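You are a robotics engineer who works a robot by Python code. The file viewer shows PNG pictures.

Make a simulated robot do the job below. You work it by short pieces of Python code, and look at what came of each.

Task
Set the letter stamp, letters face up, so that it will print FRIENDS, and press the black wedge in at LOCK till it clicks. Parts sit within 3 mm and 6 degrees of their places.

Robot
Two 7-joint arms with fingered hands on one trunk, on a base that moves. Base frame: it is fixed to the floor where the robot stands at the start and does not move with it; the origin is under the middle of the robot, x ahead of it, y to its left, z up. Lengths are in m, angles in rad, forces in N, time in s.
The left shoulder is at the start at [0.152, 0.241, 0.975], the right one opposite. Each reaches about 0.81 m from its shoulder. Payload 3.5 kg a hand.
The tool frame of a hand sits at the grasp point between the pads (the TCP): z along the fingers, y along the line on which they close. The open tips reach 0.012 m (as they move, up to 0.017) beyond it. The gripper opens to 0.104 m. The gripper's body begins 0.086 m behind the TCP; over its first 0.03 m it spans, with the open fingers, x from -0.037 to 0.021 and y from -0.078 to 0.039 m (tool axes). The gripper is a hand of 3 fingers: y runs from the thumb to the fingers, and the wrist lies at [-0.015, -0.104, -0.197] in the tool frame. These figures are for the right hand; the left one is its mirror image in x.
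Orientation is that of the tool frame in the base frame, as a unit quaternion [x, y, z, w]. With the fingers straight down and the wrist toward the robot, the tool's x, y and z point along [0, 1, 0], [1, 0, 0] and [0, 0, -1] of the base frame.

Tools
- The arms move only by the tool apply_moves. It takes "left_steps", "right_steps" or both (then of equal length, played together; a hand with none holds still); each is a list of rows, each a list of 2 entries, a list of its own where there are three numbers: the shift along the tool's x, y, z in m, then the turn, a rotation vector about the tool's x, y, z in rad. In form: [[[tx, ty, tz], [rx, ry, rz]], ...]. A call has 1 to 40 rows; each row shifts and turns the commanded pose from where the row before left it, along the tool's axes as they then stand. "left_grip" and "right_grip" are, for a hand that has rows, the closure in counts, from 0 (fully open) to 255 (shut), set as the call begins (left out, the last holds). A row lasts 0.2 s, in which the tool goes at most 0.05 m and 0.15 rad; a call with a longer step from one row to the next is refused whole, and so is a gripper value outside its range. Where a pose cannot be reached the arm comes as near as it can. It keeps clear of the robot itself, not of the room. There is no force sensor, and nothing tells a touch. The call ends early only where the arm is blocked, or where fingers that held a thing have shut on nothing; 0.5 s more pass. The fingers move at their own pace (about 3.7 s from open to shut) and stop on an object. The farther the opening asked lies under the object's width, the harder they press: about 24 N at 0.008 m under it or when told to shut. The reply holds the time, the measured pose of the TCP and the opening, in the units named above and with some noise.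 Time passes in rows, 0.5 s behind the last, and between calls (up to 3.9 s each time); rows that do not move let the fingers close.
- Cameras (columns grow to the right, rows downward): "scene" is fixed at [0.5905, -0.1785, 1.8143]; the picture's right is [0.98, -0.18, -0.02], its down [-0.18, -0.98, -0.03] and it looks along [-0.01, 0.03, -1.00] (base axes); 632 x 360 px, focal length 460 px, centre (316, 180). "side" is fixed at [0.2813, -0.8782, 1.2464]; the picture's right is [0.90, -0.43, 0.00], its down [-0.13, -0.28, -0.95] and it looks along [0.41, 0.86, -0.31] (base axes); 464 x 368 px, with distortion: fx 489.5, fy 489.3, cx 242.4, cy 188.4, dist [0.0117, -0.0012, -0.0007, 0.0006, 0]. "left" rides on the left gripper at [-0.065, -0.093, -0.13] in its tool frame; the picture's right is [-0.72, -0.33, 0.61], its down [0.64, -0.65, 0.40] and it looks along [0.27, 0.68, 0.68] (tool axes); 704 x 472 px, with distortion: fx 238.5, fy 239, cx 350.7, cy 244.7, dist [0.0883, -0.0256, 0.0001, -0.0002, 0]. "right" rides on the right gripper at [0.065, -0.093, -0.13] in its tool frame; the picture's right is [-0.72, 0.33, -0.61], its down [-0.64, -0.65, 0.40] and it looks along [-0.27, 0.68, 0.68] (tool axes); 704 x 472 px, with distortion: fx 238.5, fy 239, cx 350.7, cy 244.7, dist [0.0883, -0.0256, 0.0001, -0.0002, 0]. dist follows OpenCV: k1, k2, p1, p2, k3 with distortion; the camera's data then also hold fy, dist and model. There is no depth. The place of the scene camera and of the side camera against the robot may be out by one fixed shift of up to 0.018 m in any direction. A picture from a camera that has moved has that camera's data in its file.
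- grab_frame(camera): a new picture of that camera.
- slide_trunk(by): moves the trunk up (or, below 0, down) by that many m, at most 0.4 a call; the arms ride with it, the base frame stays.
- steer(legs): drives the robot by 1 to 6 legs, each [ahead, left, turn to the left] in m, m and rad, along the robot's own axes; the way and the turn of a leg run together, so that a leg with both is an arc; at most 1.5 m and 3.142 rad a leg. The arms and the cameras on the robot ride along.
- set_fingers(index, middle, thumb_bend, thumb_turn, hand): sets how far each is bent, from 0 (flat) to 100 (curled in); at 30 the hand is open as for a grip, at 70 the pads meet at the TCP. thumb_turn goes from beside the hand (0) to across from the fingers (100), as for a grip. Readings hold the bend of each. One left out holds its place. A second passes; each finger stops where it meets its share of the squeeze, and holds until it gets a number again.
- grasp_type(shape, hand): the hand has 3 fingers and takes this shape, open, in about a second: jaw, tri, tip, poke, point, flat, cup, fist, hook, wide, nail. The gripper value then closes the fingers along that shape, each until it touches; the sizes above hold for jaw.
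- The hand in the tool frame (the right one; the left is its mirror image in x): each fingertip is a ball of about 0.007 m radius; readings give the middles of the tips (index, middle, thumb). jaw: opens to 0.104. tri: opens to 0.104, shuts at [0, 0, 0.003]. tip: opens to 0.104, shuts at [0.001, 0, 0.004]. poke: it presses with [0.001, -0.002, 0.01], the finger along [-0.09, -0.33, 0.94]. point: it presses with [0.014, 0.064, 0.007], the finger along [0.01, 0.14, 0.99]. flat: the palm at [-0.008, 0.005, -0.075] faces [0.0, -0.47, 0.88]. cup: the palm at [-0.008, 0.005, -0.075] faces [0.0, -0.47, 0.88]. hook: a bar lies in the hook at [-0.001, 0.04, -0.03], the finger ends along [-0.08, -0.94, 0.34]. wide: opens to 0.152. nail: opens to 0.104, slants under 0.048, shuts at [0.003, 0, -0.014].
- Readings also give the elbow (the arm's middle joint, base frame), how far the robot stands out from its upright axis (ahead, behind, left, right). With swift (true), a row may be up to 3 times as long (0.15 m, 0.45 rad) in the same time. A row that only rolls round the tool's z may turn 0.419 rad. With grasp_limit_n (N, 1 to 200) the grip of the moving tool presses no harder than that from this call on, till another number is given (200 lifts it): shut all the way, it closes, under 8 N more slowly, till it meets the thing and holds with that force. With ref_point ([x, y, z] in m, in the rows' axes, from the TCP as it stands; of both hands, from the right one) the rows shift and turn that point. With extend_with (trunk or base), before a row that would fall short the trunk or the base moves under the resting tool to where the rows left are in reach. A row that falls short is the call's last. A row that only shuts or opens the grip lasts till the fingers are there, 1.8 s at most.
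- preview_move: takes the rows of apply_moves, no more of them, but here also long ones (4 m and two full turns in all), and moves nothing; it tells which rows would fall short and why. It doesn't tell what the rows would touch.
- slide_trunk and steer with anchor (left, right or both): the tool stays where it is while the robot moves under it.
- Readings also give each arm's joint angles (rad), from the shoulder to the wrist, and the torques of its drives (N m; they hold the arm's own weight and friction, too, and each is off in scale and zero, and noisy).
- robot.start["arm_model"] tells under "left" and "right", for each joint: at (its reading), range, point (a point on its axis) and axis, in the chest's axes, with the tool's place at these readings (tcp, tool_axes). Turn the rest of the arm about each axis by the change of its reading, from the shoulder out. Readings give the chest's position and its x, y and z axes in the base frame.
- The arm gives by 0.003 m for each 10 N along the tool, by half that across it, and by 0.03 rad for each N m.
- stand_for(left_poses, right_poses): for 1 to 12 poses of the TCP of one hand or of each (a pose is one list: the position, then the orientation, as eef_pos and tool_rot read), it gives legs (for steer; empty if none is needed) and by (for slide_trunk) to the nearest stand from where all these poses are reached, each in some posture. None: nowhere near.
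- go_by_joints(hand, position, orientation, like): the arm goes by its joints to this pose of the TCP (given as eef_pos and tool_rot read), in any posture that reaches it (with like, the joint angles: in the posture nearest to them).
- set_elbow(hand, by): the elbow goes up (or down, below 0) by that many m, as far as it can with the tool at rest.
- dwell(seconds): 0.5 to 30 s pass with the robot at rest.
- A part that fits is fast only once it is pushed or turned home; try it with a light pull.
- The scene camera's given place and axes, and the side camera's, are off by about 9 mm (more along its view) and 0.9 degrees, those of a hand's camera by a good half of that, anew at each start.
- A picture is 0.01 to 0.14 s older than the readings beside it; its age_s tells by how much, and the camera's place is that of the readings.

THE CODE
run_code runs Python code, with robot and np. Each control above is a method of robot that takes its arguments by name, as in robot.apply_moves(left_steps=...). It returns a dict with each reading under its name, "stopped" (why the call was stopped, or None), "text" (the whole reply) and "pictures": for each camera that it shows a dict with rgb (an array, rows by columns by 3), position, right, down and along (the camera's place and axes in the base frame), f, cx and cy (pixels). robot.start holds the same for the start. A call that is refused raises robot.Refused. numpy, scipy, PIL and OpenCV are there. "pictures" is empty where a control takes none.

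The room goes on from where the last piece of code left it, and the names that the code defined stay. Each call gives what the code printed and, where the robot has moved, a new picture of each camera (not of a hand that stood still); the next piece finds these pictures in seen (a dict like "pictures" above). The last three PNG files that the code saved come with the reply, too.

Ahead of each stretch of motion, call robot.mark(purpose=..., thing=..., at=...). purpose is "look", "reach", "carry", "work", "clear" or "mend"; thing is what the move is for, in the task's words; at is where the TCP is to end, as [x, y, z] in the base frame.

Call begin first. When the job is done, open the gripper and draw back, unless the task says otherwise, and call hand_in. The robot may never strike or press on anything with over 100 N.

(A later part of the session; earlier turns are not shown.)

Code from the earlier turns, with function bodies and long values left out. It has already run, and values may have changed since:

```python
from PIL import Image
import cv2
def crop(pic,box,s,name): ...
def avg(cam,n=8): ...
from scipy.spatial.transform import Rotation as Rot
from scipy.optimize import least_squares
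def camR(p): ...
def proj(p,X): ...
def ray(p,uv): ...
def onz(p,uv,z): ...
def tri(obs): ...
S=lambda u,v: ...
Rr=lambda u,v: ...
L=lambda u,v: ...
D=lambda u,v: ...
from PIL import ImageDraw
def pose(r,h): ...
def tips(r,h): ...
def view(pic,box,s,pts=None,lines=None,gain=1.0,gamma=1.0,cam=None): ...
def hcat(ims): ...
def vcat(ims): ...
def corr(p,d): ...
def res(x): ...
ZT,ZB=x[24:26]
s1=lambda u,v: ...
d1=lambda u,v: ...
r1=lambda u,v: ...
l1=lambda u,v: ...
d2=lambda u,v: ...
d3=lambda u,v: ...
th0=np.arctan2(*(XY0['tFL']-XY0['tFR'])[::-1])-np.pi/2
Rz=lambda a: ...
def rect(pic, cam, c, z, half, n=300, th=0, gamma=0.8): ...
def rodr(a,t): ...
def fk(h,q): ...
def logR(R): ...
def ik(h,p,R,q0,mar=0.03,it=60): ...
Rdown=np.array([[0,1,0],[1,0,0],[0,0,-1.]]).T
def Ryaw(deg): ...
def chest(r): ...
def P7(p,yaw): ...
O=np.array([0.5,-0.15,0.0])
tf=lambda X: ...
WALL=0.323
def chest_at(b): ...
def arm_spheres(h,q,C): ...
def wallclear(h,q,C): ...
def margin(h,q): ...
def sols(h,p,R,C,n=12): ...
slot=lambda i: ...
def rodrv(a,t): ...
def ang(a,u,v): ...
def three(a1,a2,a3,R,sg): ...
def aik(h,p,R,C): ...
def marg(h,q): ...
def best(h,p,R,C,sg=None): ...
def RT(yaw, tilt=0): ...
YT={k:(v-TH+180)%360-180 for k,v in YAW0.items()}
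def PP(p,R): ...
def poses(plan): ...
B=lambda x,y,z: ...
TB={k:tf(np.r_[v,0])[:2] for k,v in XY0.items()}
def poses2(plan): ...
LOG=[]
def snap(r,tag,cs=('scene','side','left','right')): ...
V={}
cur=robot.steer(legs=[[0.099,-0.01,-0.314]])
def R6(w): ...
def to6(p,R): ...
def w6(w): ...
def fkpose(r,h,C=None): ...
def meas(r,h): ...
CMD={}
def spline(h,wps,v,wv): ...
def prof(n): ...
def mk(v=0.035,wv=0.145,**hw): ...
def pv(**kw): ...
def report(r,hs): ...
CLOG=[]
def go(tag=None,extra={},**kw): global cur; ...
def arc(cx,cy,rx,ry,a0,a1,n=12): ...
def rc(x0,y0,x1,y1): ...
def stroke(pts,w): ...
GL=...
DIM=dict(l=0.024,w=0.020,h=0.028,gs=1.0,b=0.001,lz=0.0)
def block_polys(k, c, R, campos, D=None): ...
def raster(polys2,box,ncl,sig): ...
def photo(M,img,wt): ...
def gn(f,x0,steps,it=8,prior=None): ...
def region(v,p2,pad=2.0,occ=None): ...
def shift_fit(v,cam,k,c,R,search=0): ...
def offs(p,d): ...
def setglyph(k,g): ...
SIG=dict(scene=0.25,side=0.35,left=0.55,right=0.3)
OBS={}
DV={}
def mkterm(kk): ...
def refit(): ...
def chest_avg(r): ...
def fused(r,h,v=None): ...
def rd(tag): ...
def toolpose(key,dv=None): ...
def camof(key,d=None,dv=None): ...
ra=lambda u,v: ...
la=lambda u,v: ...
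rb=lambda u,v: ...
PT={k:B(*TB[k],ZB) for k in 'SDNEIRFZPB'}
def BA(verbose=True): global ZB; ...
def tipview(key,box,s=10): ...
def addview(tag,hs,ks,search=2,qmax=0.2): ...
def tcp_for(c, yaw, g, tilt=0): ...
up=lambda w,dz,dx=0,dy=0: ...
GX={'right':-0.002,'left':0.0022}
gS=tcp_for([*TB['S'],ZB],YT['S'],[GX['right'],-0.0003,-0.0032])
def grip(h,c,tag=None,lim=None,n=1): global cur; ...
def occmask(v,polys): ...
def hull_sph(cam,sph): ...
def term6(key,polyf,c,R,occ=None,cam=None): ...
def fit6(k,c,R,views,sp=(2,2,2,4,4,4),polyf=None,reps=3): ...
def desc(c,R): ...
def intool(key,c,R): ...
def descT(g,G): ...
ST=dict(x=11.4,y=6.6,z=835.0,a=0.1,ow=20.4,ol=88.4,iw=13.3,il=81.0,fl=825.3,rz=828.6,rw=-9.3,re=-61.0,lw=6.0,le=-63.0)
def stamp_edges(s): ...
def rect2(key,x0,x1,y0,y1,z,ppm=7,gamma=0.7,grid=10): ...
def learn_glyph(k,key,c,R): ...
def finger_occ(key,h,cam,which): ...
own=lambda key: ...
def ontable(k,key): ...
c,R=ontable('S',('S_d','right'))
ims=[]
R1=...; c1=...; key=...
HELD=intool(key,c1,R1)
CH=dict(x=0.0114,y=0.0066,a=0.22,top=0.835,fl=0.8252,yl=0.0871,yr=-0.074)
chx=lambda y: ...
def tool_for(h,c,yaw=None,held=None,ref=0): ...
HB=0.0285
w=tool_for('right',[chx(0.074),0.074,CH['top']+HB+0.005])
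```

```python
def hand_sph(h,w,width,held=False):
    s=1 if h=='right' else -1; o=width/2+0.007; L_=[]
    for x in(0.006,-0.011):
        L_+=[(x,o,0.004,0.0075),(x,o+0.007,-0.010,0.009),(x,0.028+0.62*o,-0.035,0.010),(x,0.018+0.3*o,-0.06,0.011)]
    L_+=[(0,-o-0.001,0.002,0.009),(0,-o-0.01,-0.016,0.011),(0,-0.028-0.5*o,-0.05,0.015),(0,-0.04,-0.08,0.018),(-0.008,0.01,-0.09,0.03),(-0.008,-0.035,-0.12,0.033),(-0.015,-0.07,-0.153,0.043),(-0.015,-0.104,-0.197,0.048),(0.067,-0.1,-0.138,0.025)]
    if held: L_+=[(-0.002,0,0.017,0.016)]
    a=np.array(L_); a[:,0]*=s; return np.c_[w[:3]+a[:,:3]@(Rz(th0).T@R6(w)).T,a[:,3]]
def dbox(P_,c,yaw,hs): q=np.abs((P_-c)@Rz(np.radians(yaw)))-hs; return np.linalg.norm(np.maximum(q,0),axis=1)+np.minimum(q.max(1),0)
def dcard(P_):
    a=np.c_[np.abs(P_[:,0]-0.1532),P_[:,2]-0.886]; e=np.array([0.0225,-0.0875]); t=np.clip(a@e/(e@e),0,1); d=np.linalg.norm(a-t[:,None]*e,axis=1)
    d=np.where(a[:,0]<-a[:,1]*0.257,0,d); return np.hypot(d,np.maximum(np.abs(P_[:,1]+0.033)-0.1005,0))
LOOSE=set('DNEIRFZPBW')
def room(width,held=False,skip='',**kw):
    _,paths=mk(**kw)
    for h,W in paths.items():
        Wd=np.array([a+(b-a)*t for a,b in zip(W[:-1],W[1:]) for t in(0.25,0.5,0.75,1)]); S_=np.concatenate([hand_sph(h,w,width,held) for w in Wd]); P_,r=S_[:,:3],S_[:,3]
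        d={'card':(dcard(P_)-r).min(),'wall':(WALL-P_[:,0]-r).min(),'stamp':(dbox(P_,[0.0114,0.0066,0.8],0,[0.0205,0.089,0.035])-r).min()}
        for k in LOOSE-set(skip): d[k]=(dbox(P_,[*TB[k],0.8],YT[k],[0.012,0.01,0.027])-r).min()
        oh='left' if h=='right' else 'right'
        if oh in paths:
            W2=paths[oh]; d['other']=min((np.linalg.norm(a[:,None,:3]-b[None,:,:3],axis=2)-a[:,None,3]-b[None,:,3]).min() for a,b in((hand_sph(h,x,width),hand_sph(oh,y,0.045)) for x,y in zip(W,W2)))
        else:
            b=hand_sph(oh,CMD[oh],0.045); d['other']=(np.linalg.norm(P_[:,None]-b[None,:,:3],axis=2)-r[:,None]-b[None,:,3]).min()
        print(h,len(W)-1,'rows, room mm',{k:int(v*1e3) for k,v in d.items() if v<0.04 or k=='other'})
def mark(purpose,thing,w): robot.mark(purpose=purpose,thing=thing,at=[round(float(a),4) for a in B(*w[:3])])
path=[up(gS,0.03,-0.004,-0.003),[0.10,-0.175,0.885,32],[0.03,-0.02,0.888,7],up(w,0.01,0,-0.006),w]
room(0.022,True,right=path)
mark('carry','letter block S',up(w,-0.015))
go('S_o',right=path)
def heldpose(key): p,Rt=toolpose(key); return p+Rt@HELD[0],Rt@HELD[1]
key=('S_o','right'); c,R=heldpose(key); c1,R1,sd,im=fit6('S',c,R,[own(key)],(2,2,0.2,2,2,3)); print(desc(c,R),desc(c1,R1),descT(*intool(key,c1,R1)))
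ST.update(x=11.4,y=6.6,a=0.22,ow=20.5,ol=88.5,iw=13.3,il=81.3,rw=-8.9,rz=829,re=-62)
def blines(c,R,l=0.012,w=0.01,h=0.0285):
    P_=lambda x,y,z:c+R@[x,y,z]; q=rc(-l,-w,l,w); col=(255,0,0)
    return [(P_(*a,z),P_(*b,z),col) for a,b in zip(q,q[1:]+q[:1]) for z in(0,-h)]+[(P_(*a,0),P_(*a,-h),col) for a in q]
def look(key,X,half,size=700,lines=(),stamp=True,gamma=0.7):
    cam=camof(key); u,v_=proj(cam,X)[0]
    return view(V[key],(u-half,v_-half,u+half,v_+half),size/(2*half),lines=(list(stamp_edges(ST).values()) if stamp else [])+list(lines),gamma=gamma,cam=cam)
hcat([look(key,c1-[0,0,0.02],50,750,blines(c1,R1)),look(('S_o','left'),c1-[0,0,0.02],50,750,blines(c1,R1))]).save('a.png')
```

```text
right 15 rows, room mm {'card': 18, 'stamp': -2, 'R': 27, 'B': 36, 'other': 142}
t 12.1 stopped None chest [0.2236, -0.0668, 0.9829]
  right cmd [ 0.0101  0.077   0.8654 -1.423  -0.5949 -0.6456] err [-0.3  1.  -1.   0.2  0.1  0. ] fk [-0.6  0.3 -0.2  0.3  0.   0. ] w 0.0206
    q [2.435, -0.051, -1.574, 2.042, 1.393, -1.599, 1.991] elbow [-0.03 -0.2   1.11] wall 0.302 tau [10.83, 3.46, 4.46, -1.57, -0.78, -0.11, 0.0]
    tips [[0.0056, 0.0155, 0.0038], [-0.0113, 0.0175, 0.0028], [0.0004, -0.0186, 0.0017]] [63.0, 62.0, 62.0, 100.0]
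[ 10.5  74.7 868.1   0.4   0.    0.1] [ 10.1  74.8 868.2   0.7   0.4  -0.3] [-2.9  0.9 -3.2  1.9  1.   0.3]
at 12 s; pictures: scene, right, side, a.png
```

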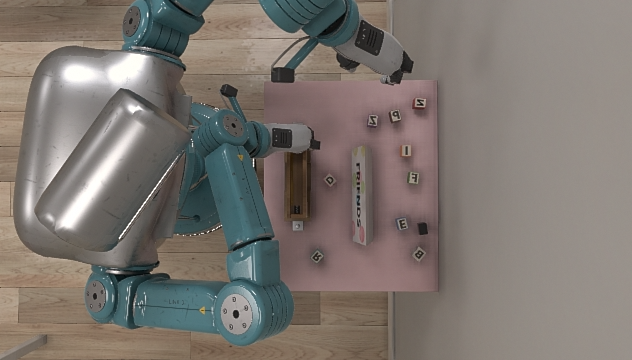

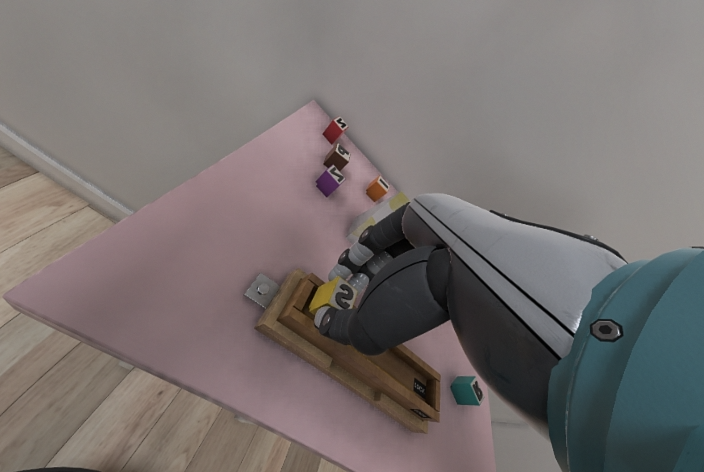

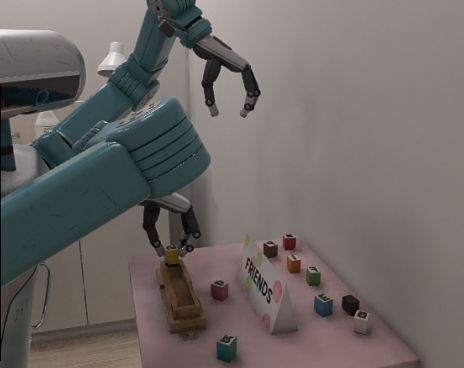

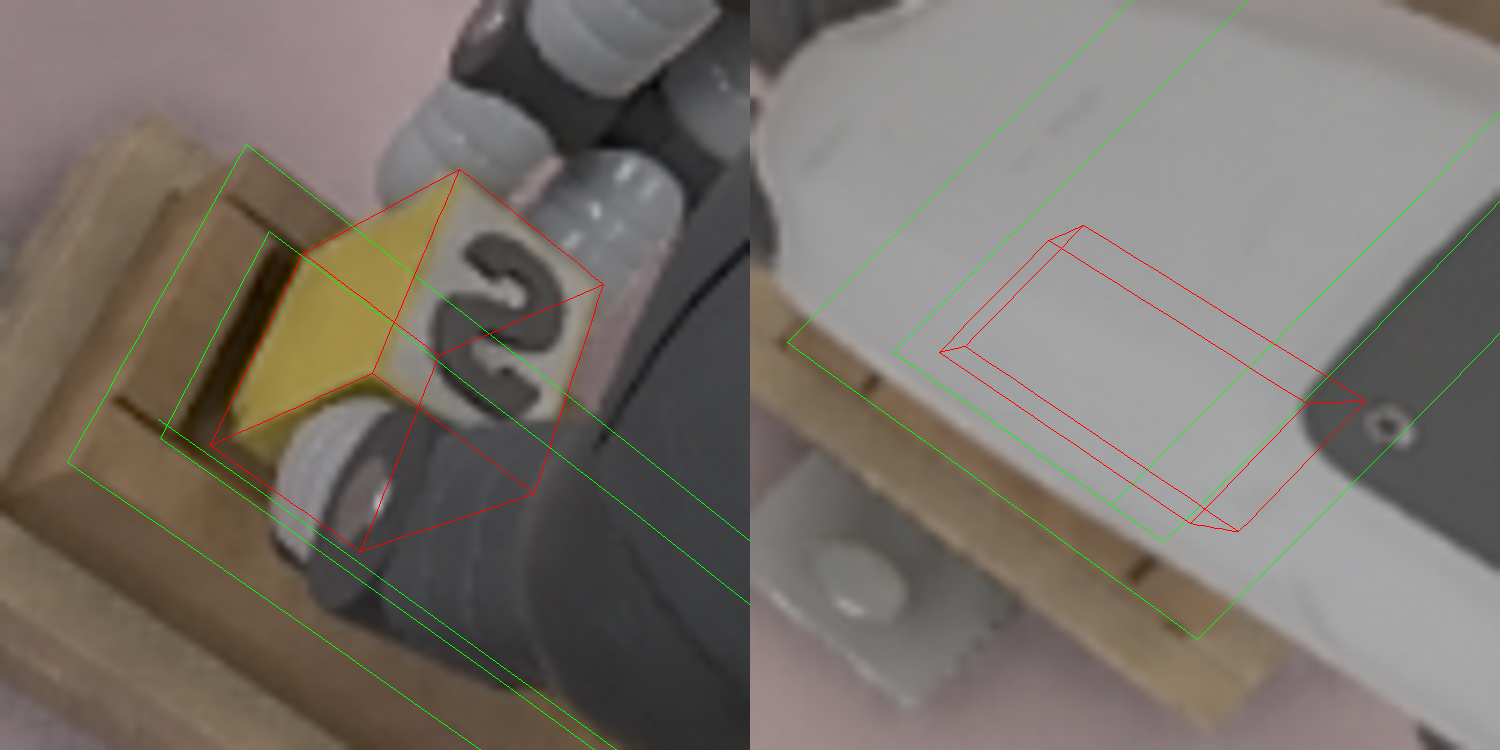

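```python
addview('S_d',['right'],'DEFS'); addview('S_o',['right'],'NPZR')
BA(True)
from scipy.ndimage import map_coordinates
def edge_obs(key,name,t0,t1,s,n=14,rng_=1.6):
    cam=camof(key); a,b=stamp_edges(s)[name]; out=[]; img=V[key]['f32']; Hh,Ww=img.shape[:2]; ds=np.arange(-rng_-0.5,rng_+0.51,0.1)
    for t in np.linspace(t0,t1,n):
        u0,u1=proj(cam,[a+(b-a)*t,a+(b-a)*(t+0.01)]); e=(u1-u0)/np.linalg.norm(u1-u0); nn=np.array([-e[1],e[0]])
        if not(4<u0[0]<Ww-4 and 4<u0[1]<Hh-4): continue
        P_=u0-0.5+ds[:,None,None]*nn+np.linspace(-1.5,1.5,7)[None,:,None]*e
        pr=np.stack([map_coordinates(img[...,c],[P_[...,1],P_[...,0]],order=1).mean(1) for c in range(3)],1)
        g=np.linalg.norm(pr[10:]-pr[:-10],axis=1); i=g.argmax()
        if g[i]>9 and 0<i<len(g)-1: out.append((key,name,t,nn,u0+nn*ds[5+i]))
    return out
def edge_report(key,spec,s=None):
    s=s or ST; cam=camof(key); o={}
    for name,(t0,t1) in spec.items():
        a,b=stamp_edges(s)[name]; ax=Rz(th0)[:,1 if name in('oL','oR','iL','iR','ribe','lL') else 0]; e=[]
        for _,_,t,nn,uv in edge_obs(key,name,t0,t1,s):
            X=a+(b-a)*t; u0,u1=proj(cam,[X,X+1e-3*ax]); e.append((uv-u0)@nn/((u1-u0)@nn))
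        if e: o[name]=(round(float(np.median(e)),2),round(float(np.std(e)),2),len(e))
    print(key,o)
f_=(0.1,0.9)
edge_report(('a1','right'),dict(oF=f_,oN=(0.02,0.3),oL=f_,oR=f_,iF=f_,iN=f_,iL=f_,iR=f_,rib=f_))
edge_report(('a1','left'),dict(oF=(0.4,0.95),oN=(0.75,0.95),oL=f_,iF=(0.4,0.95),iN=(0.7,0.95),iL=f_,rib=(0.6,0.95)))
edge_report(('start','right'),dict(oF=f_,oN=f_,oL=f_,oR=f_,iF=f_,iN=f_,iL=f_,iR=f_))
edge_report(('S_o','right'),dict(oF=(0.92,0.99),oN=(0.8,0.98),oL=f_,iN=(0.92,0.99),iL=f_))
key=('S_o','right'); c,R=heldpose(key); c1,R1,sd,im=fit6('S',c,R,[own(key)],(2,2,0.2,2,2,3)); print(desc(c,R),desc(c1,R1),descT(*intool(key,c1,R1)))
hcat([rect2(key,-15,40,50,105,835,12),look(('S_o','side'),c1-[0,0,0.02],25,660,blines(c1,R1))]).save('a.png')
```

```text
right D [-0.35 -0.2 ] 0.13 | right E [0.05 0.08] 0.08 | right F [0.01 0.1 ] 0.08 | right S [-0.06  0.01] 0.09 | 
right N [ 0.27 -0.01] 0.07 | right P [0.18 0.12] 0.28 | right Z [0.27 0.09] 0.14 | right R [-0.17 -0.52] 0.06 | 
('S_d', 'right') 4 rms 0.05 [] [ 0.2  0.  -0.1  0.1 -0.1  0. ]
('S_h', 'right') 6 rms 0.03 [] [-0.2  0.2 -0.4 -0.5  0.5  0.2]
('S_o', 'right') 3 rms 0.03 [] [-0.2  0.1  0.1 -0.2  0.2 -0.2]
('a1', 'left') 13 rms 0.24 [] [-0.2 -0.2 -0.1 -0.   0.2 -1.1]
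('a1', 'right') 19 rms 0.14 [] [ 0.2 -0.3  0.2 -0.2 -0.2 -0. ]
('stand', 'left') 9 rms 0.04 [] [ 0.1 -0.1  0.3 -0.5 -0.3  0.5]
('stand', 'right') 8 rms 0.04 [] [-0.1 -0.   0.3  0.1 -0.1 -0.2]
('start', 'left') 14 rms 0.23 [] [ 0.   0.1 -0.3  0.4  0.4  0.4]
('start', 'right') 20 rms 0.29 [] [ 0.3  0.2  0.   0.2 -0.4  0.2]
('start', 'scene') 20 rms 0.21 [] 
('start', 'side') 16 rms 0.19 [] 
tip ('start', 'right') 0 [-0.1  0.4]
tip ('start', 'right') 1 [ 0.3 -0.6]
tip ('start', 'left') 0 [-1.   0.5]
tip ('start', 'left') 1 [-0.7  0.3]
tip ('a1', 'right') 0 [-0.9  0.2]
tip ('a1', 'right') 1 [0.5 1. ]
cost 39.1 364
scene [-16.2   5.6   9.3  -9.1  -9.5   2.4] [6.3 4.9 1.5 4.9 6.4 1.6]
side [-6.8  7.7 13.6 11.1  6.3 -2.2] [1.5 1.2 1.3 1.1 1.6 1.6]
left [-3.7 -2.3  0.8 -2.4  6.9 -0.4] [0.8 0.6 1.  1.6 2.  1.3]
right [ 4.9 -4.2 -4.  -2.3  8.1 -5.1] [0.4 0.5 0.8 1.1 0.9 1.1]
B [ 269.  -158.   827.3] [0.6 0.4 0.7]
D [ 81.6  -1.6 827.3] [0.5 0.4 0.7]
E [234.7 -94.6 827.3] [0.5 0.4 0.7]
F [259.3   2.9 827.3] [0.5 0.4 0.7]
I [243.2  60.8 827.3] [0.5 0.4 0.7]
N [272.6 162.4 827.3] [0.6 0.4 0.7]
P [221.  135.6 827.3] [0.5 0.4 0.7]
R [  54.2 -165.   827.3] [0.5 0.4 0.7]
S [ 187.3 -185.4  827.3] [0.6 0.4 0.7]
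Z [172.4 125.1 827.3] [0.5 0.4 0.7]
cardNR [ 131.2 -133.8  800.2] [0.6 0.5 1. ]
cardTR [ 153.  -133.5  886.1] [0.6 0.5 0.9]
cradleRF [ 39.8 -88.9 817.5] [0.6 0.6 1.2]
cradleRN [-16.4 -88.9 816.2] [0.5 0.7 1.2]
lockLF [ 17.2 -56.3 825.7] [0.5 0.5 1. ]
lockLN [  5.7 -56.6 825.7] [0.5 0.5 1. ]
oLF [ 31.4  94.8 835.6] [0.5 0.5 0.9]
oLN [ -8.8  94.8 834.4] [0.6 0.6 1.2]
oRF [ 31.9 -81.7 835. ] [0.6 0.6 1.1]
oRN [ -9.1 -82.1 835.8] [0.5 0.6 1.1]
ribLF [  1.8  86.3 828.7] [0.5 0.6 0.9]
ribLN [ -1.7  86.5 828.7] [0.5 0.6 0.9]
('a1', 'right') {'oF': (-0.2, 0.08, 13), 'oN': (-0.14, 0.06, 14), 'oL': (0.53, 0.25, 12), 'oR': (0.3, 0.26, 14), 'iF': (0.2, 0.04, 14), 'iN': (0.57, 0.56, 14), 'iL': (1.28, 0.15, 14), 'iR': (-0.0, 0.25, 14), 'rib': (-0.55, 0.07, 14)}
('a1', 'left') {'oF': (0.24, 0.19, 14), 'oN': (-0.29, 0.08, 14), 'oL': (-0.28, 0.12, 13), 'iF': (0.13, 0.04, 14), 'iN': (-0.65, 0.04, 7), 'iL': (-0.29, 0.3, 14), 'rib': (-0.37, 0.04, 14)}
('start', 'right') {'oF': (0.36, 0.42, 14), 'oN': (0.12, 0.09, 14), 'oL': (0.14, 0.26, 14), 'oR': (-0.29, 0.17, 14), 'iF': (0.55, 0.05, 14), 'iN': (0.19, 0.24, 14), 'iL': (0.54, 0.15, 14), 'iR': (0.0, 0.12, 14)}
('S_o', 'right') {'oF': (0.2, 0.05, 14), 'oN': (0.07, 0.06, 5), 'oL': (-1.06, 0.18, 12), 'iN': (0.0, 0.28, 14), 'iL': (-1.02, 0.1, 14)}
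[ 10.3  74.7 868.2   0.4   0.    0. ] [  9.8  74.8 868.4   0.5   0.4  -0.3] [-2.9  0.7 -3.2  1.7  1.   0.3]
at 12 s; pictures: a.png
```

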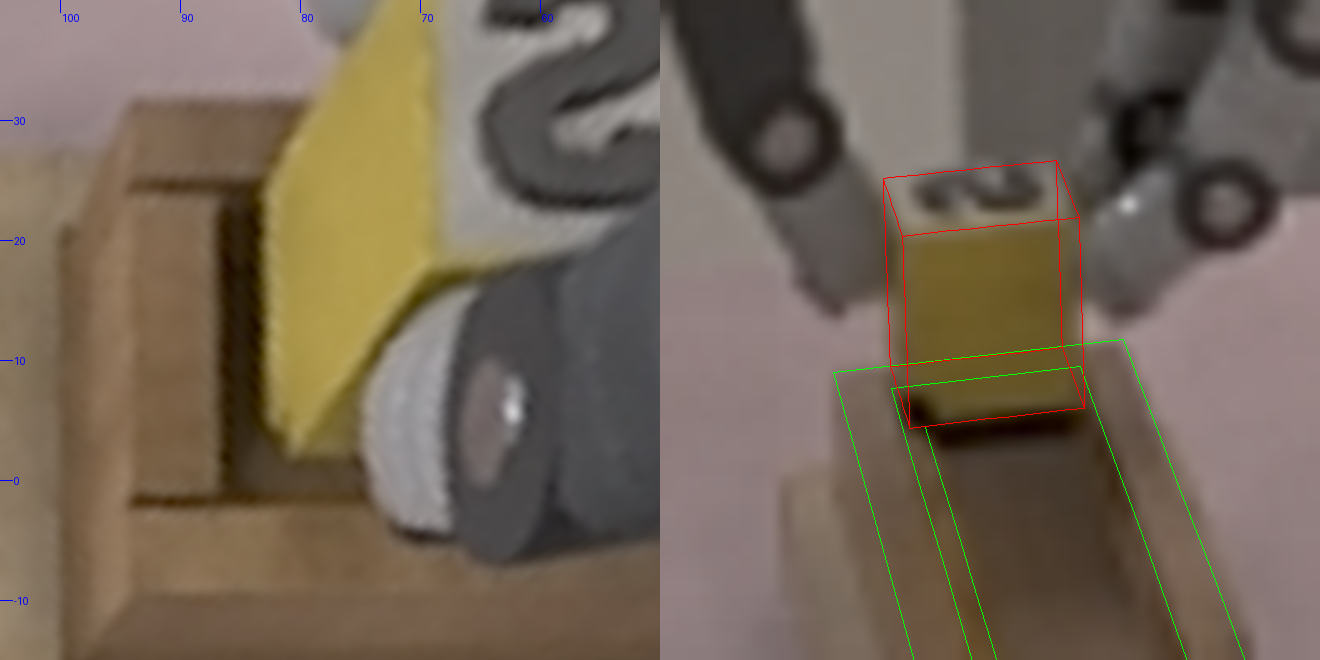

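```python
ST.update(x=11.15,y=6.1,z=835.9,ol=88.25,il=81.0,fl=825.9,rw=-9.2)
CH.update(x=0.01115,y=0.0061,top=0.8359,fl=0.8259,yl=0.0863,yr=-0.0741); HB=0.0283
HELD=intool(key,c1,R1); w=CMD['right'].copy()
go('S_p',v=0.006,right=[up(w,-0.003,0.001,0.0002),up(w,-0.011,0.001,0.0004),up(w,-0.014,0.001,0.0014)])
def check(k,tag,h,side=True,half=45,zs=0.3):
    key=(tag,h); c,R=heldpose(key); c1,R1,sd,im=fit6(k,c,R,[own(key)],(2,2,zs,2,2,3))
    print('as held',desc(c,R),'seen',desc(c1,R1),'foot',(tf(c1-HB*R1[:,2])*1e3).round(1),'chx %.1f'%(chx(tf(c1)[1])*1e3),'in hand',descT(*intool(key,c1,R1)))
    ims=[look(key,c1-[0,0,0.02],half,700,blines(c1,R1))]
    if side: ims.append(look((tag,'side'),c1-[0,0,0.02],25,600,blines(c1,R1)))
    hcat(ims+[im]).save('a.png'); return c1,R1
c1,R1=check('S','S_p','right')
```

```text
t 13.4 stopped None chest [0.2234, -0.0667, 0.9829]
  right cmd [ 0.0111  0.0784  0.8514 -1.423  -0.5949 -0.6456] err [1.  0.5 0.8 0.2 0.1 0. ] fk [-0.3 -0.4 -0.4  0.2  0.1  0.1] w 0.0206
    q [2.41, -0.061, -1.604, 2.049, 1.36, -1.588, 2.012] elbow [-0.03 -0.2   1.11] wall 0.299 tau [10.93, 3.66, 4.11, -1.57, -0.7, -0.03, 0.09]
    tips [[0.0056, 0.0155, 0.0038], [-0.0113, 0.0175, 0.0028], [0.0002, -0.0182, 0.0028]] [63.0, 63.0, 61.0, 100.0]
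as held [ 11.8  75.5 854.6   0.6   0.5  -0.3] seen [ 11.8  75.6 854.3  -0.2  -0.5  -0.6] foot [ 12.1  75.3 826. ] chx 10.9 in hand [-2.8  0.8 -3.   1.   0.1 -0.1]
at 13 s; pictures: scene, right, side, a.png
```

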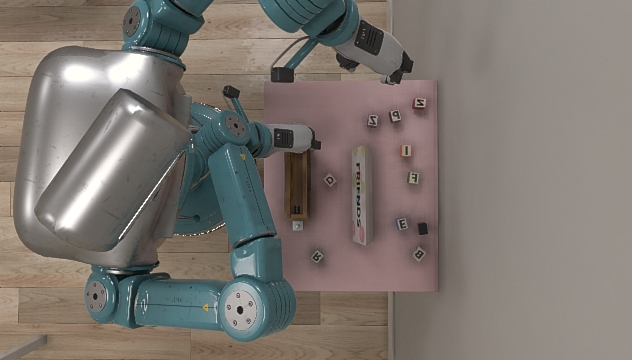

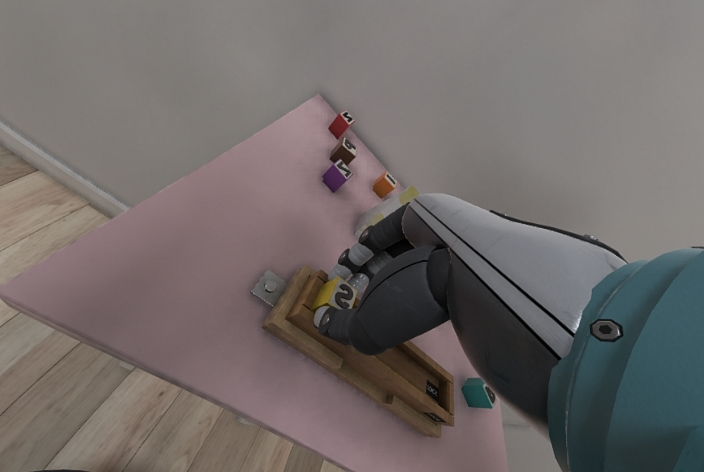

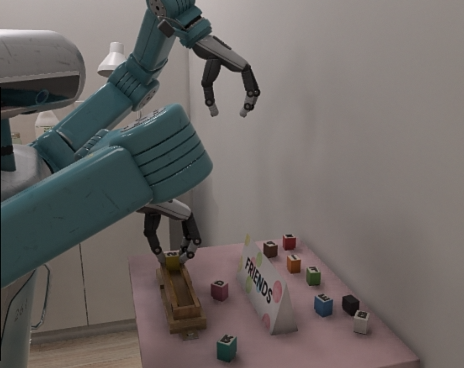

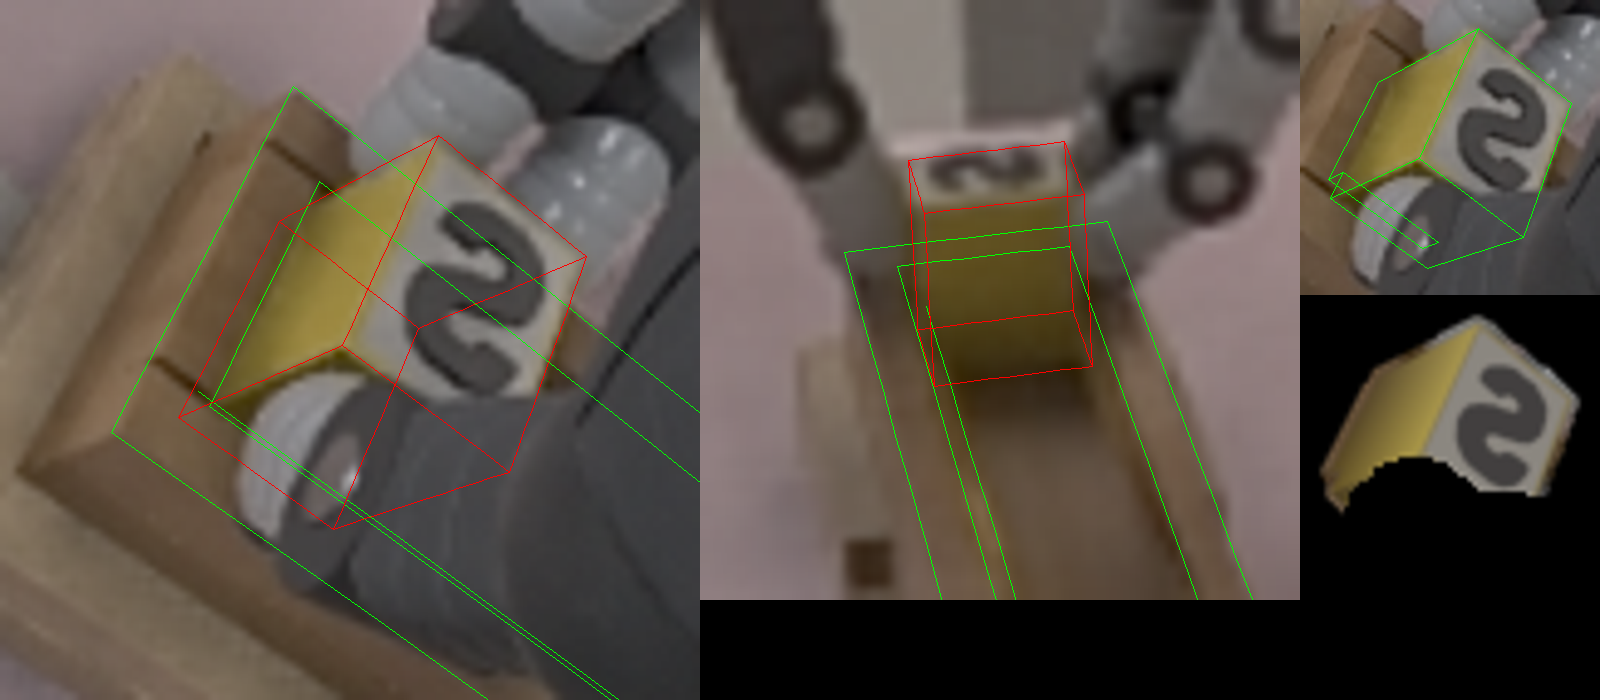

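```python
def locate(key,ks,edges={},qmax=0.17):
    addview(key[0],[key[1]],ks,qmax=qmax)
    for i in range(2):
        ob=[(PT[kk[2]],o['uv']) for kk,o in OBS.items() if kk[:2]==key]; E=stamp_edges(ST)
        eo=[e for n,(a,b) in edges.items() for e in edge_obs(key,n,a,b,ST,n=6)] if i else []
        def res(dv):
            cam=camof(key,None,dv)
            return np.concatenate([(proj(cam,X)[0]-uv)/0.12 for X,uv in ob]+[[(proj(cam,E[n][0]+t*(E[n][1]-E[n][0]))[0]-uv)@nn/0.5] for _,n,t,nn,uv in eo]+[dv/np.repeat([0.0006,0.001],3)])
        DV[key]=least_squares(res,np.zeros(6),x_scale=1e-3,loss='soft_l1',f_scale=2).x
    print('dv',((DV[key][:3]@Rz(th0))*1e3).round(1),(DV[key][3:]*1e3).round(1))
def wall_occ(key):
    cam=camof(key); e=tf(cam['position']); E=stamp_edges(ST); seg=lambda a,b:proj(cam,a+(b-a)*np.linspace(0,1,10)[:,None]); out=[]
    for i,o,c in(('iN','oN',e[0]<0),('iF','oF',e[0]>0.023),('iL','oL',e[1]>0.086),('iR','oR',e[1]<-0.074)):
        if c: out.append(np.r_[seg(*E[i]),seg(*E[o][::-1])])
    return out
def check(k,tag,h,side=True,half=45,zs=0.3,inside=False,polyf=None):
    key=(tag,h); c,R=heldpose(key); c1,R1,sd,im=fit6(k,c,R,[(key,own(key)[1]+(wall_occ(key) if inside else []))],(2,2,zs,2,2,3),polyf)
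    print('as held',desc(c,R),'seen',desc(c1,R1),'foot',(tf(c1-HB*R1[:,2])*1e3).round(1),'chx %.1f'%(chx(tf(c1)[1])*1e3),'in hand',descT(*intool(key,c1,R1)))
    ims=[look(key,c1-[0,0,0.02],half,700,blines(c1,R1))]
    if side: ims.append(look((tag,'side'),c1-[0,0,0.02],25,600,blines(c1,R1)))
    hcat(ims+[im]).save('a.png'); return c1,R1
locate(('S_p','right'),'NZIR',dict(oF=(0.94,0.99),oL=f_))
edge_report(('S_p','right'),dict(oF=(0.94,0.99),oN=(0.8,0.98),oL=f_))
c1,R1=check('S','S_p','right',inside=True)
```

```text
right N [0.45 0.48] 0.06 | right Z [0.45 0.37] 0.18 | right I [0.29 0.27] 0.06 | right R [-0.   -0.35] 0.31 | 
dv [-0.2  0.6  0.1] [ 0.2 -0.   0.5]
('S_p', 'right') {'oF': (0.0, 0.14, 11), 'oN': (0.25, 0.48, 6), 'oL': (0.08, 0.19, 14)}
as held [ 11.6  76.1 854.7   0.6   0.5  -0.2] seen [ 11.7  76.2 854.3  -0.2  -0.2  -0.4] foot [ 11.8  76.  826. ] chx 10.9 in hand [-2.8  0.8 -2.9  0.9  0.3  0.1]
at 13 s; pictures: a.png
```

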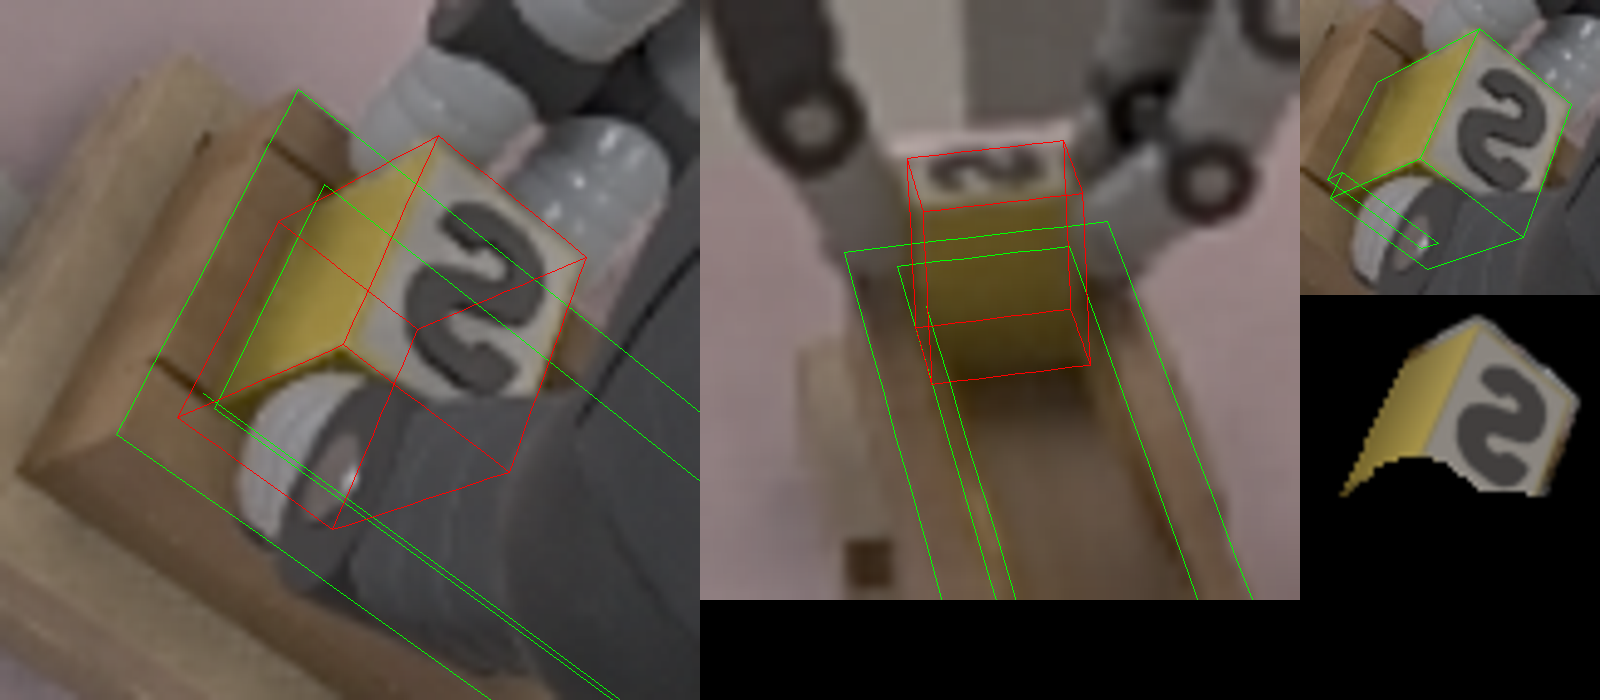

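```python
def hand_sph(h,w,width,held=False):
    s=1 if h=='right' else -1; o=width/2+0.007; L_=[]
    for x in(0.006,-0.011):
        L_+=[(x,o,0.004,0.0075),(x,o+0.011,-0.008,0.009),(x,0.028+0.62*o,-0.035,0.010),(x,0.018+0.3*o,-0.06,0.011)]
    L_+=[(0,-o-0.001,0.002,0.009),(0,-o-0.01,-0.016,0.011),(0,-0.028-0.5*o,-0.05,0.015),(0,-0.04,-0.08,0.018),(-0.008,0.01,-0.09,0.03),(-0.008,-0.035,-0.12,0.033),(-0.015,-0.07,-0.153,0.043),(-0.015,-0.104,-0.197,0.048),(0.067,-0.1,-0.138,0.025)]
    if held: L_+=[(-0.002+a,b,0.025,0.001) for a in(-0.01,0.01) for b in(-0.012,0.012)]
    a=np.array(L_); a[:,0]*=s; return np.c_[w[:3]+a[:,:3]@(Rz(th0).T@R6(w)).T,a[:,3]]
PLACED={'S':tf(c1)}
TB['s']=tf(c1)[:2]
def gpose(k,h,flip=0,tilt=0,dz=-0.0032): return tcp_for([*TB[k],ZB],YT[k]+flip,[GX[h],0.0003,dz],tilt)
gD=gpose('D','right'); w=CMD['right'].copy()
path=[up(w,0.022),[0.04,0.052,0.882,-20],up(gD,0.045,-0.003,0.003),up(gD,0.03)]
room(0.044,right=path+[gD],skip='D'); r=pv(right=path+[gD])
assert 'every row is in reach' in r['text']
mark('clear','letter block S',up(w,0.022)); grip('right',150,'S_r')
mark('reach','letter block D',gD); go('D_h',right=path)
locate(('D_h','right'),'NZPR')
key=('D_h','right'); c,R,sd,im=fit6('D',PT['D'],Rz(th0+np.radians(YT['D'])),[own(key)],(2,2,0.01,0.01,0.01,3)); print(desc(c,R),descT(*intool(key,c,R)))
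hcat([look(('D_h','side'),c1-[0,0,0.02],30,600,blines(c1,R1)),look(('S_r','right'),c1-[0,0,0.02],45,600,blines(c1,R1)),im]).save('a.png')
```

```text
right 10 rows, room mm {'card': 14, 'stamp': 10, 'other': 80}
10 rows: every row is in reach
right fingertips at the last pose, as now bent (base frame): [[0.595, -0.175, 0.821], [0.581, -0.185, 0.821], [0.571, -0.15, 0.822]]
t 14.9 stopped None chest [0.2234, -0.0667, 0.9829]
  right cmd [ 0.0111  0.0784  0.8514 -1.423  -0.5949 -0.6456] err [1.  0.5 0.9 0.2 0.1 0. ] fk [-0.3 -0.4 -0.4  0.2  0.1  0.1] w 0.0413
    q [2.41, -0.061, -1.604, 2.049, 1.36, -1.588, 2.012] elbow [-0.03 -0.2   1.11] wall 0.299 tau [11.34, 3.14, 4.19, -1.92, -0.68, -0.11, 0.05]
    tips [[0.0061, 0.0281, 0.0053], [-0.0108, 0.0287, 0.0041], [0.0, -0.0282, 0.0027]] [53.0, 54.0, 53.0, 100.0]
t 17.2 stopped None chest [0.2252, -0.067, 0.9823]
  right cmd [  0.0828   0.       0.8541 -46.5866   0.       0.    ] err [-0.8  0.5 -0.1  0.1 -0.3  0.3] fk [ 0.6 -0.8  0.8  0.  -0.3  0.1] w 0.0415
    q [2.403, -0.026, -1.716, 1.761, 1.56, -1.826, 2.377] elbow [-0.03 -0.21  1.1 ] wall 0.230 tau [13.38, 3.6, 4.2, -1.89, -0.64, -0.19, -0.03]
    tips [[0.0061, 0.0281, 0.0053], [-0.0108, 0.0287, 0.0041], [0.0, -0.0282, 0.0027]] [53.0, 54.0, 53.0, 100.0]
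right Z [ 2.77 -0.45] 0.16 | right R [-0.58  2.21] 0.3 | 
dv [-0.3  0.9 -0.1] [0.  0.  0.3]
[ 81.5  -1.8 827.3 -45.8  -0.   -0. ] [-2.1  1.4 26.9  0.7 -0.2  0.3]
at 17 s; pictures: scene, right, side, a.png
```

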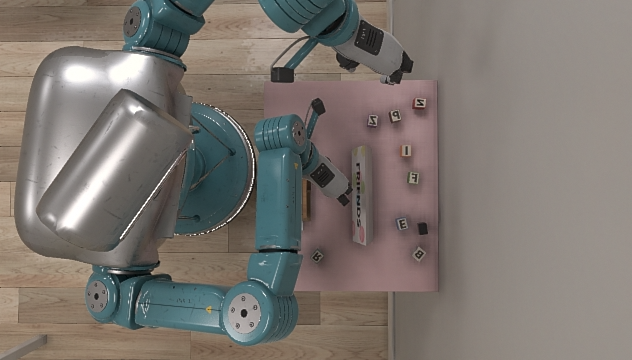

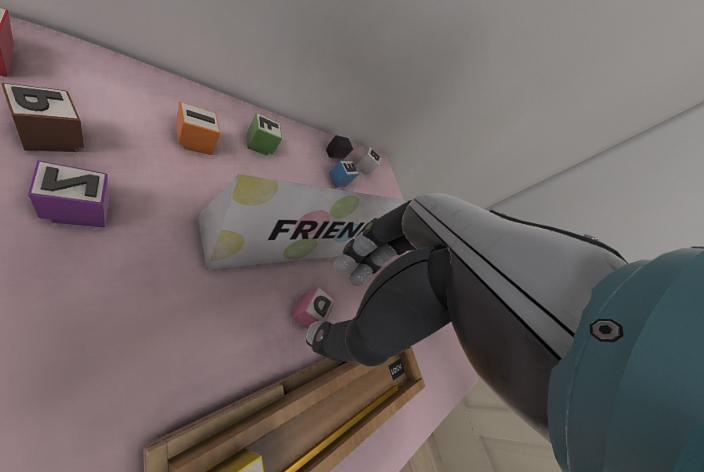

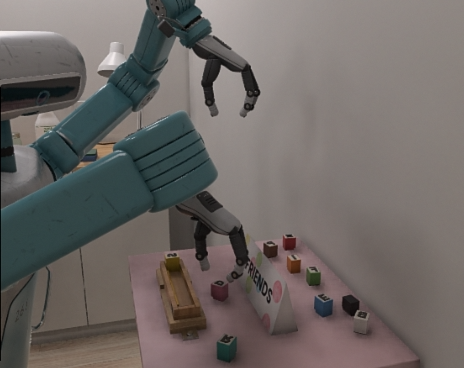

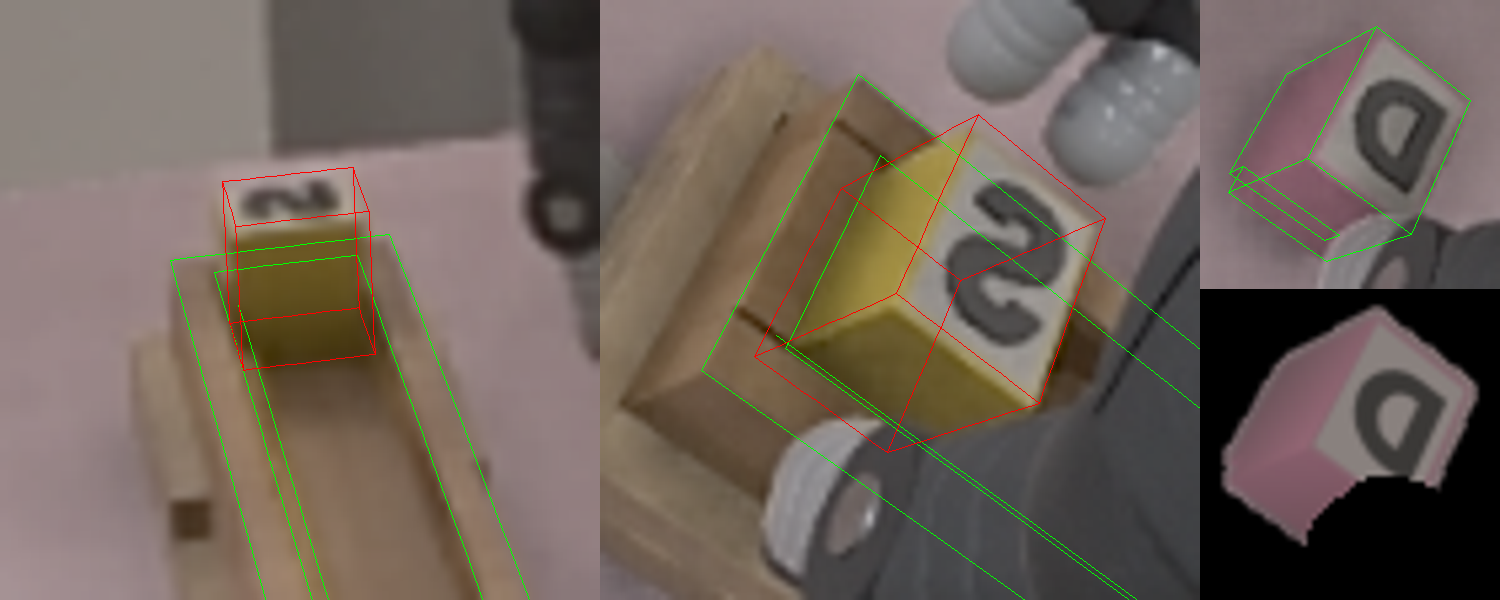

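```python
V[('S_r','right')]['fp']=V[('S_p','right')]['fp']; DV[('S_r','right')]=DV[('S_p','right')]
k1=('S_r','right'); k2=('D_h','side')
cS,RS,sd,imS=fit6('S',c1,R1,[(k1,own(k1)[1]+wall_occ(k1)),(k2,wall_occ(k2))],(2,2,2,2,2,3)); print('S',desc(cS,RS),sd.round(2))
OBS.pop(('D_h','right','Z'),None)
locate(('D_h','right'),'IFE',dict(oN=(0.1,0.5),rib=(0.1,0.6)))
key=('D_h','right'); c,R,sd,im=fit6('D',PT['D'],Rz(th0+np.radians(YT['D'])),[own(key)],(2,2,0.01,0.01,0.01,3)); print(desc(c,R),descT(*intool(key,c,R)))
YT['D']=desc(c,R)[3]; gD=gpose('D','right')
def pick(k,h,g,ks):
    global HELD
    go(k+'_d',v=0.015,**{h:[g]}); grip(h,216,k+'_g',10)
    kd,kg=(k+'_d',h),(k+'_g',h); locate(kd,ks); V[kg]['fp']=V[kd]['fp']; DV[kg]=DV[kd]
    c,R=ontable(k,kd); print('before',desc(c,R),descT(*intool(kd,c,R)))
    c1,R1,sd,im=fit6(k,c,R,[own(kg)],(2,2,0.15,2,2,3)); HELD=intool(kg,c1,R1); print('held',desc(c1,R1),descT(*HELD))
    hcat([look(kd,c,45,600,blines(c,R),False),look(kg,c,45,600,blines(c1,R1),False),im]).save('a.png')
pick('D','right',gD,'D')
imS.save('b.png')
```

```text
S [ 10.9  76.3 853.3   1.3  -1.    1.4] [0.03 0.03 0.04 0.18 0.16 0.15]
right I [ 0.32 -0.05] 0.07 | right F [ 0.16 -0.09] 0.08 | right E [0.12 0.07] 0.17 | 
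dv [-0.3  1.  -0.2] [-0.3  0.1  0.4]
[ 81.5  -1.6 827.3 -46.4  -0.   -0. ] [-2.1  1.3 26.8  0.1 -0.2  0.3]
t 18.4 stopped None chest [0.2246, -0.0676, 0.9821]
  right cmd [  0.0828   0.       0.8241 -46.4      0.       0.    ] err [-0.2 -0.   0.1 -0.1 -0.1  0.1] fk [ 0.7 -0.9  0.5 -0.1 -0.2  0.2] w 0.0415
    q [2.311, -0.031, -1.728, 1.782, 1.48, -1.834, 2.417] elbow [-0.01 -0.21  1.08] wall 0.231 tau [13.14, 1.9, 4.17, -1.17, -0.57, -0.2, 0.06]
    tips [[0.0061, 0.0281, 0.0053], [-0.0108, 0.0287, 0.0041], [0.0, -0.0282, 0.0027]] [53.0, 54.0, 53.0, 100.0]
t 19.5 stopped None chest [0.2245, -0.0676, 0.9822]
  right cmd [  0.0828   0.       0.8241 -46.4      0.       0.    ] err [-0.3 -0.1  0.3 -0.1 -0.1  0.1] fk [ 0.9 -0.8  1.3 -0.1 -0.1  0.1] w 0.0222
    q [2.313, -0.031, -1.728, 1.782, 1.48, -1.833, 2.417] elbow [-0.01 -0.21  1.08] wall 0.231 tau [13.5, 2.5, 4.29, -1.67, -0.44, -0.28, 0.05]
    tips [[0.006, 0.017, 0.0035], [-0.0113, 0.0179, 0.0039], [0.0005, -0.0185, 0.0014]] [63.0, 62.0, 61.0, 100.0]
right D [ 0.82 -0.37] 0.17 | 
dv [0. 0. 0.] [0. 0. 0.]
before [ 81.6  -2.3 827.3 -45.5  -0.   -0. ] [-2.5  0.9 -2.8  1.  -0.2  0.2]
held [ 81.2  -1.9 827.2 -44.7   0.5  -0. ] [-2.5  0.3 -2.6  1.7  0.3  0.1]
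at 20 s; pictures: scene, right, side, a.png, b.png
```

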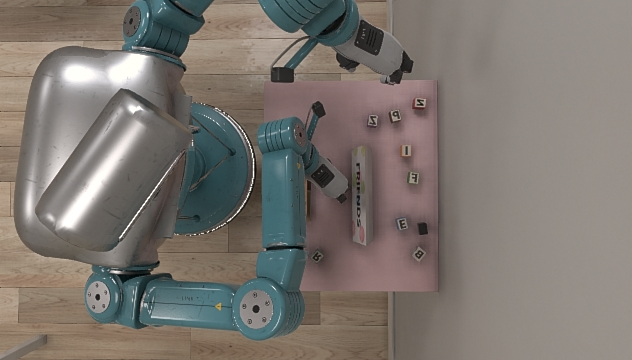

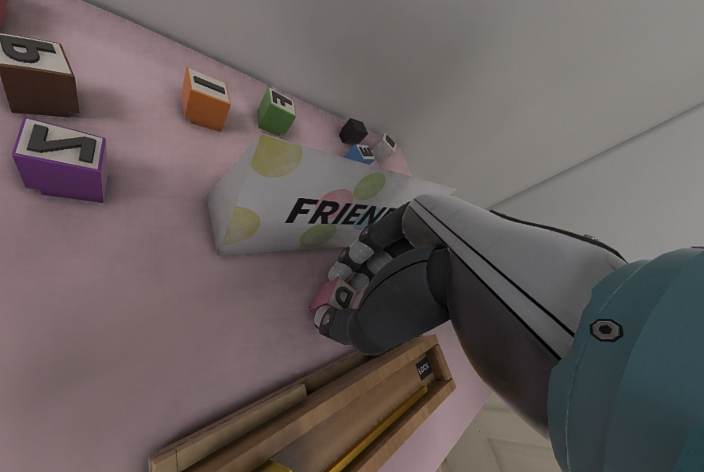

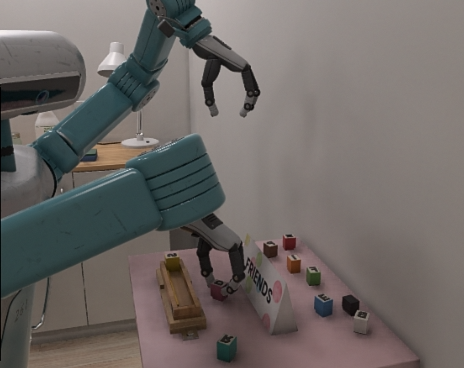

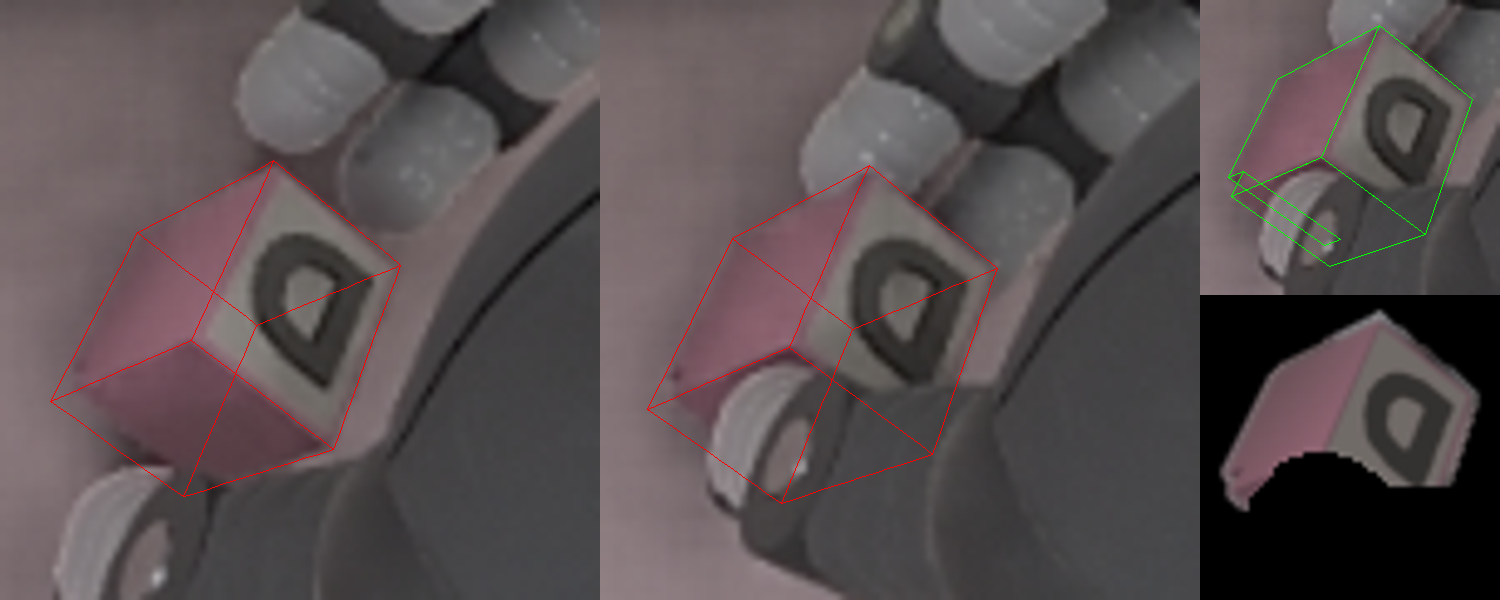

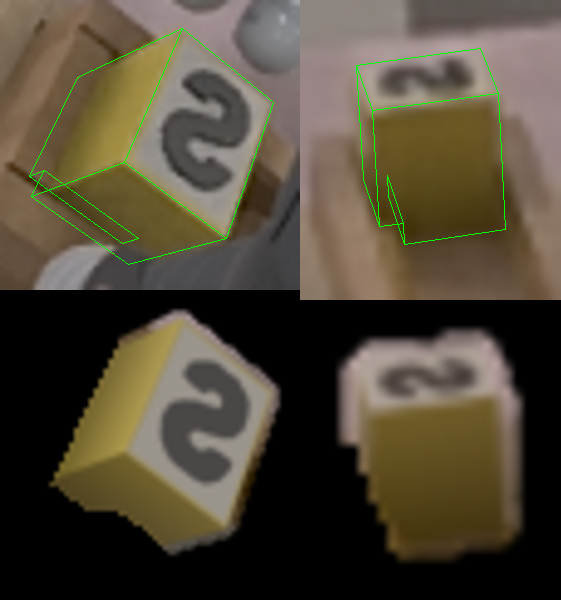

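```python
LOOSE.discard('D'); ZP=0.8534; PITCH=0.0203
PLACED['S']=tf(cS); TB['s']=tf(cS)[:2]; YT['s']=0
def placed_fit(k,key,extra=[]):
    c,R,sd,im=fit6(k,B(*PLACED[k]),Rz(th0),[(key,wall_occ(key)+extra)],(2,2,0.1,1,1,2)); return c,R,im
y=0.0559-0.0038; w=tool_for('right',[chx(y),y,ZP+0.0145]); print(w)
path=[up(gD,0.036,-0.002,0.002),[0.045,0.028,0.875,-22],up(w,0.005,0.002,-0.002),w]
room(0.022,True,right=path)
mark('carry','letter block D',up(w,-0.0145,0,0.0038))
go('D_o',right=path)
locate(('D_o','right'),'NZPR',dict(oF=(0.94,0.99),oL=f_,oN=(0.85,0.97)))
c1,R1=check('D','D_o','right',half=55)
```

```text
[ 0.0108  0.0546  0.8653 -1.5176 -0.1063 -0.2993]
right 9 rows, room mm {'card': 22, 'stamp': 4, 'other': 85}
t 21.8 stopped None chest [0.2246, -0.0677, 0.9818]
  right cmd [ 0.0108  0.0546  0.8653 -1.5176 -0.1063 -0.2993] err [ 0.8 -1.3 -0.5  0.2  0.   0.2] fk [ 0.7 -1.2  0.1  0.2  0.   0.1] w 0.022
    q [2.463, 0.033, -1.595, 2.114, 1.41, -1.559, 1.991] elbow [-0.04 -0.23  1.12] wall 0.306 tau [10.95, 2.79, 4.28, -2.36, -0.68, -0.11, 0.06]
    tips [[0.0059, 0.0154, 0.0035], [-0.0114, 0.0168, 0.0034], [0.0001, -0.0187, 0.0025]] [63.0, 63.0, 62.0, 100.0]
right N [0.25 0.4 ] 0.06 | right Z [0.3  0.45] 0.2 | right P [0.1  0.47] 0.35 | right R [-0.03 -0.48] 0.07 | 
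dv [-0.3  0.5  0.6] [ 0.9  0.6 -0.8]
as held [ 10.9  52.  868.5   0.4   0.2   0.1] seen [ 10.9  51.8 868.   -0.4  -0.1  -1.1] foot [ 11.   51.2 839.7] chx 11.0 in hand [-2.7  0.3 -2.2  1.  -0.  -1. ]
at 22 s; pictures: scene, right, side, a.png
```

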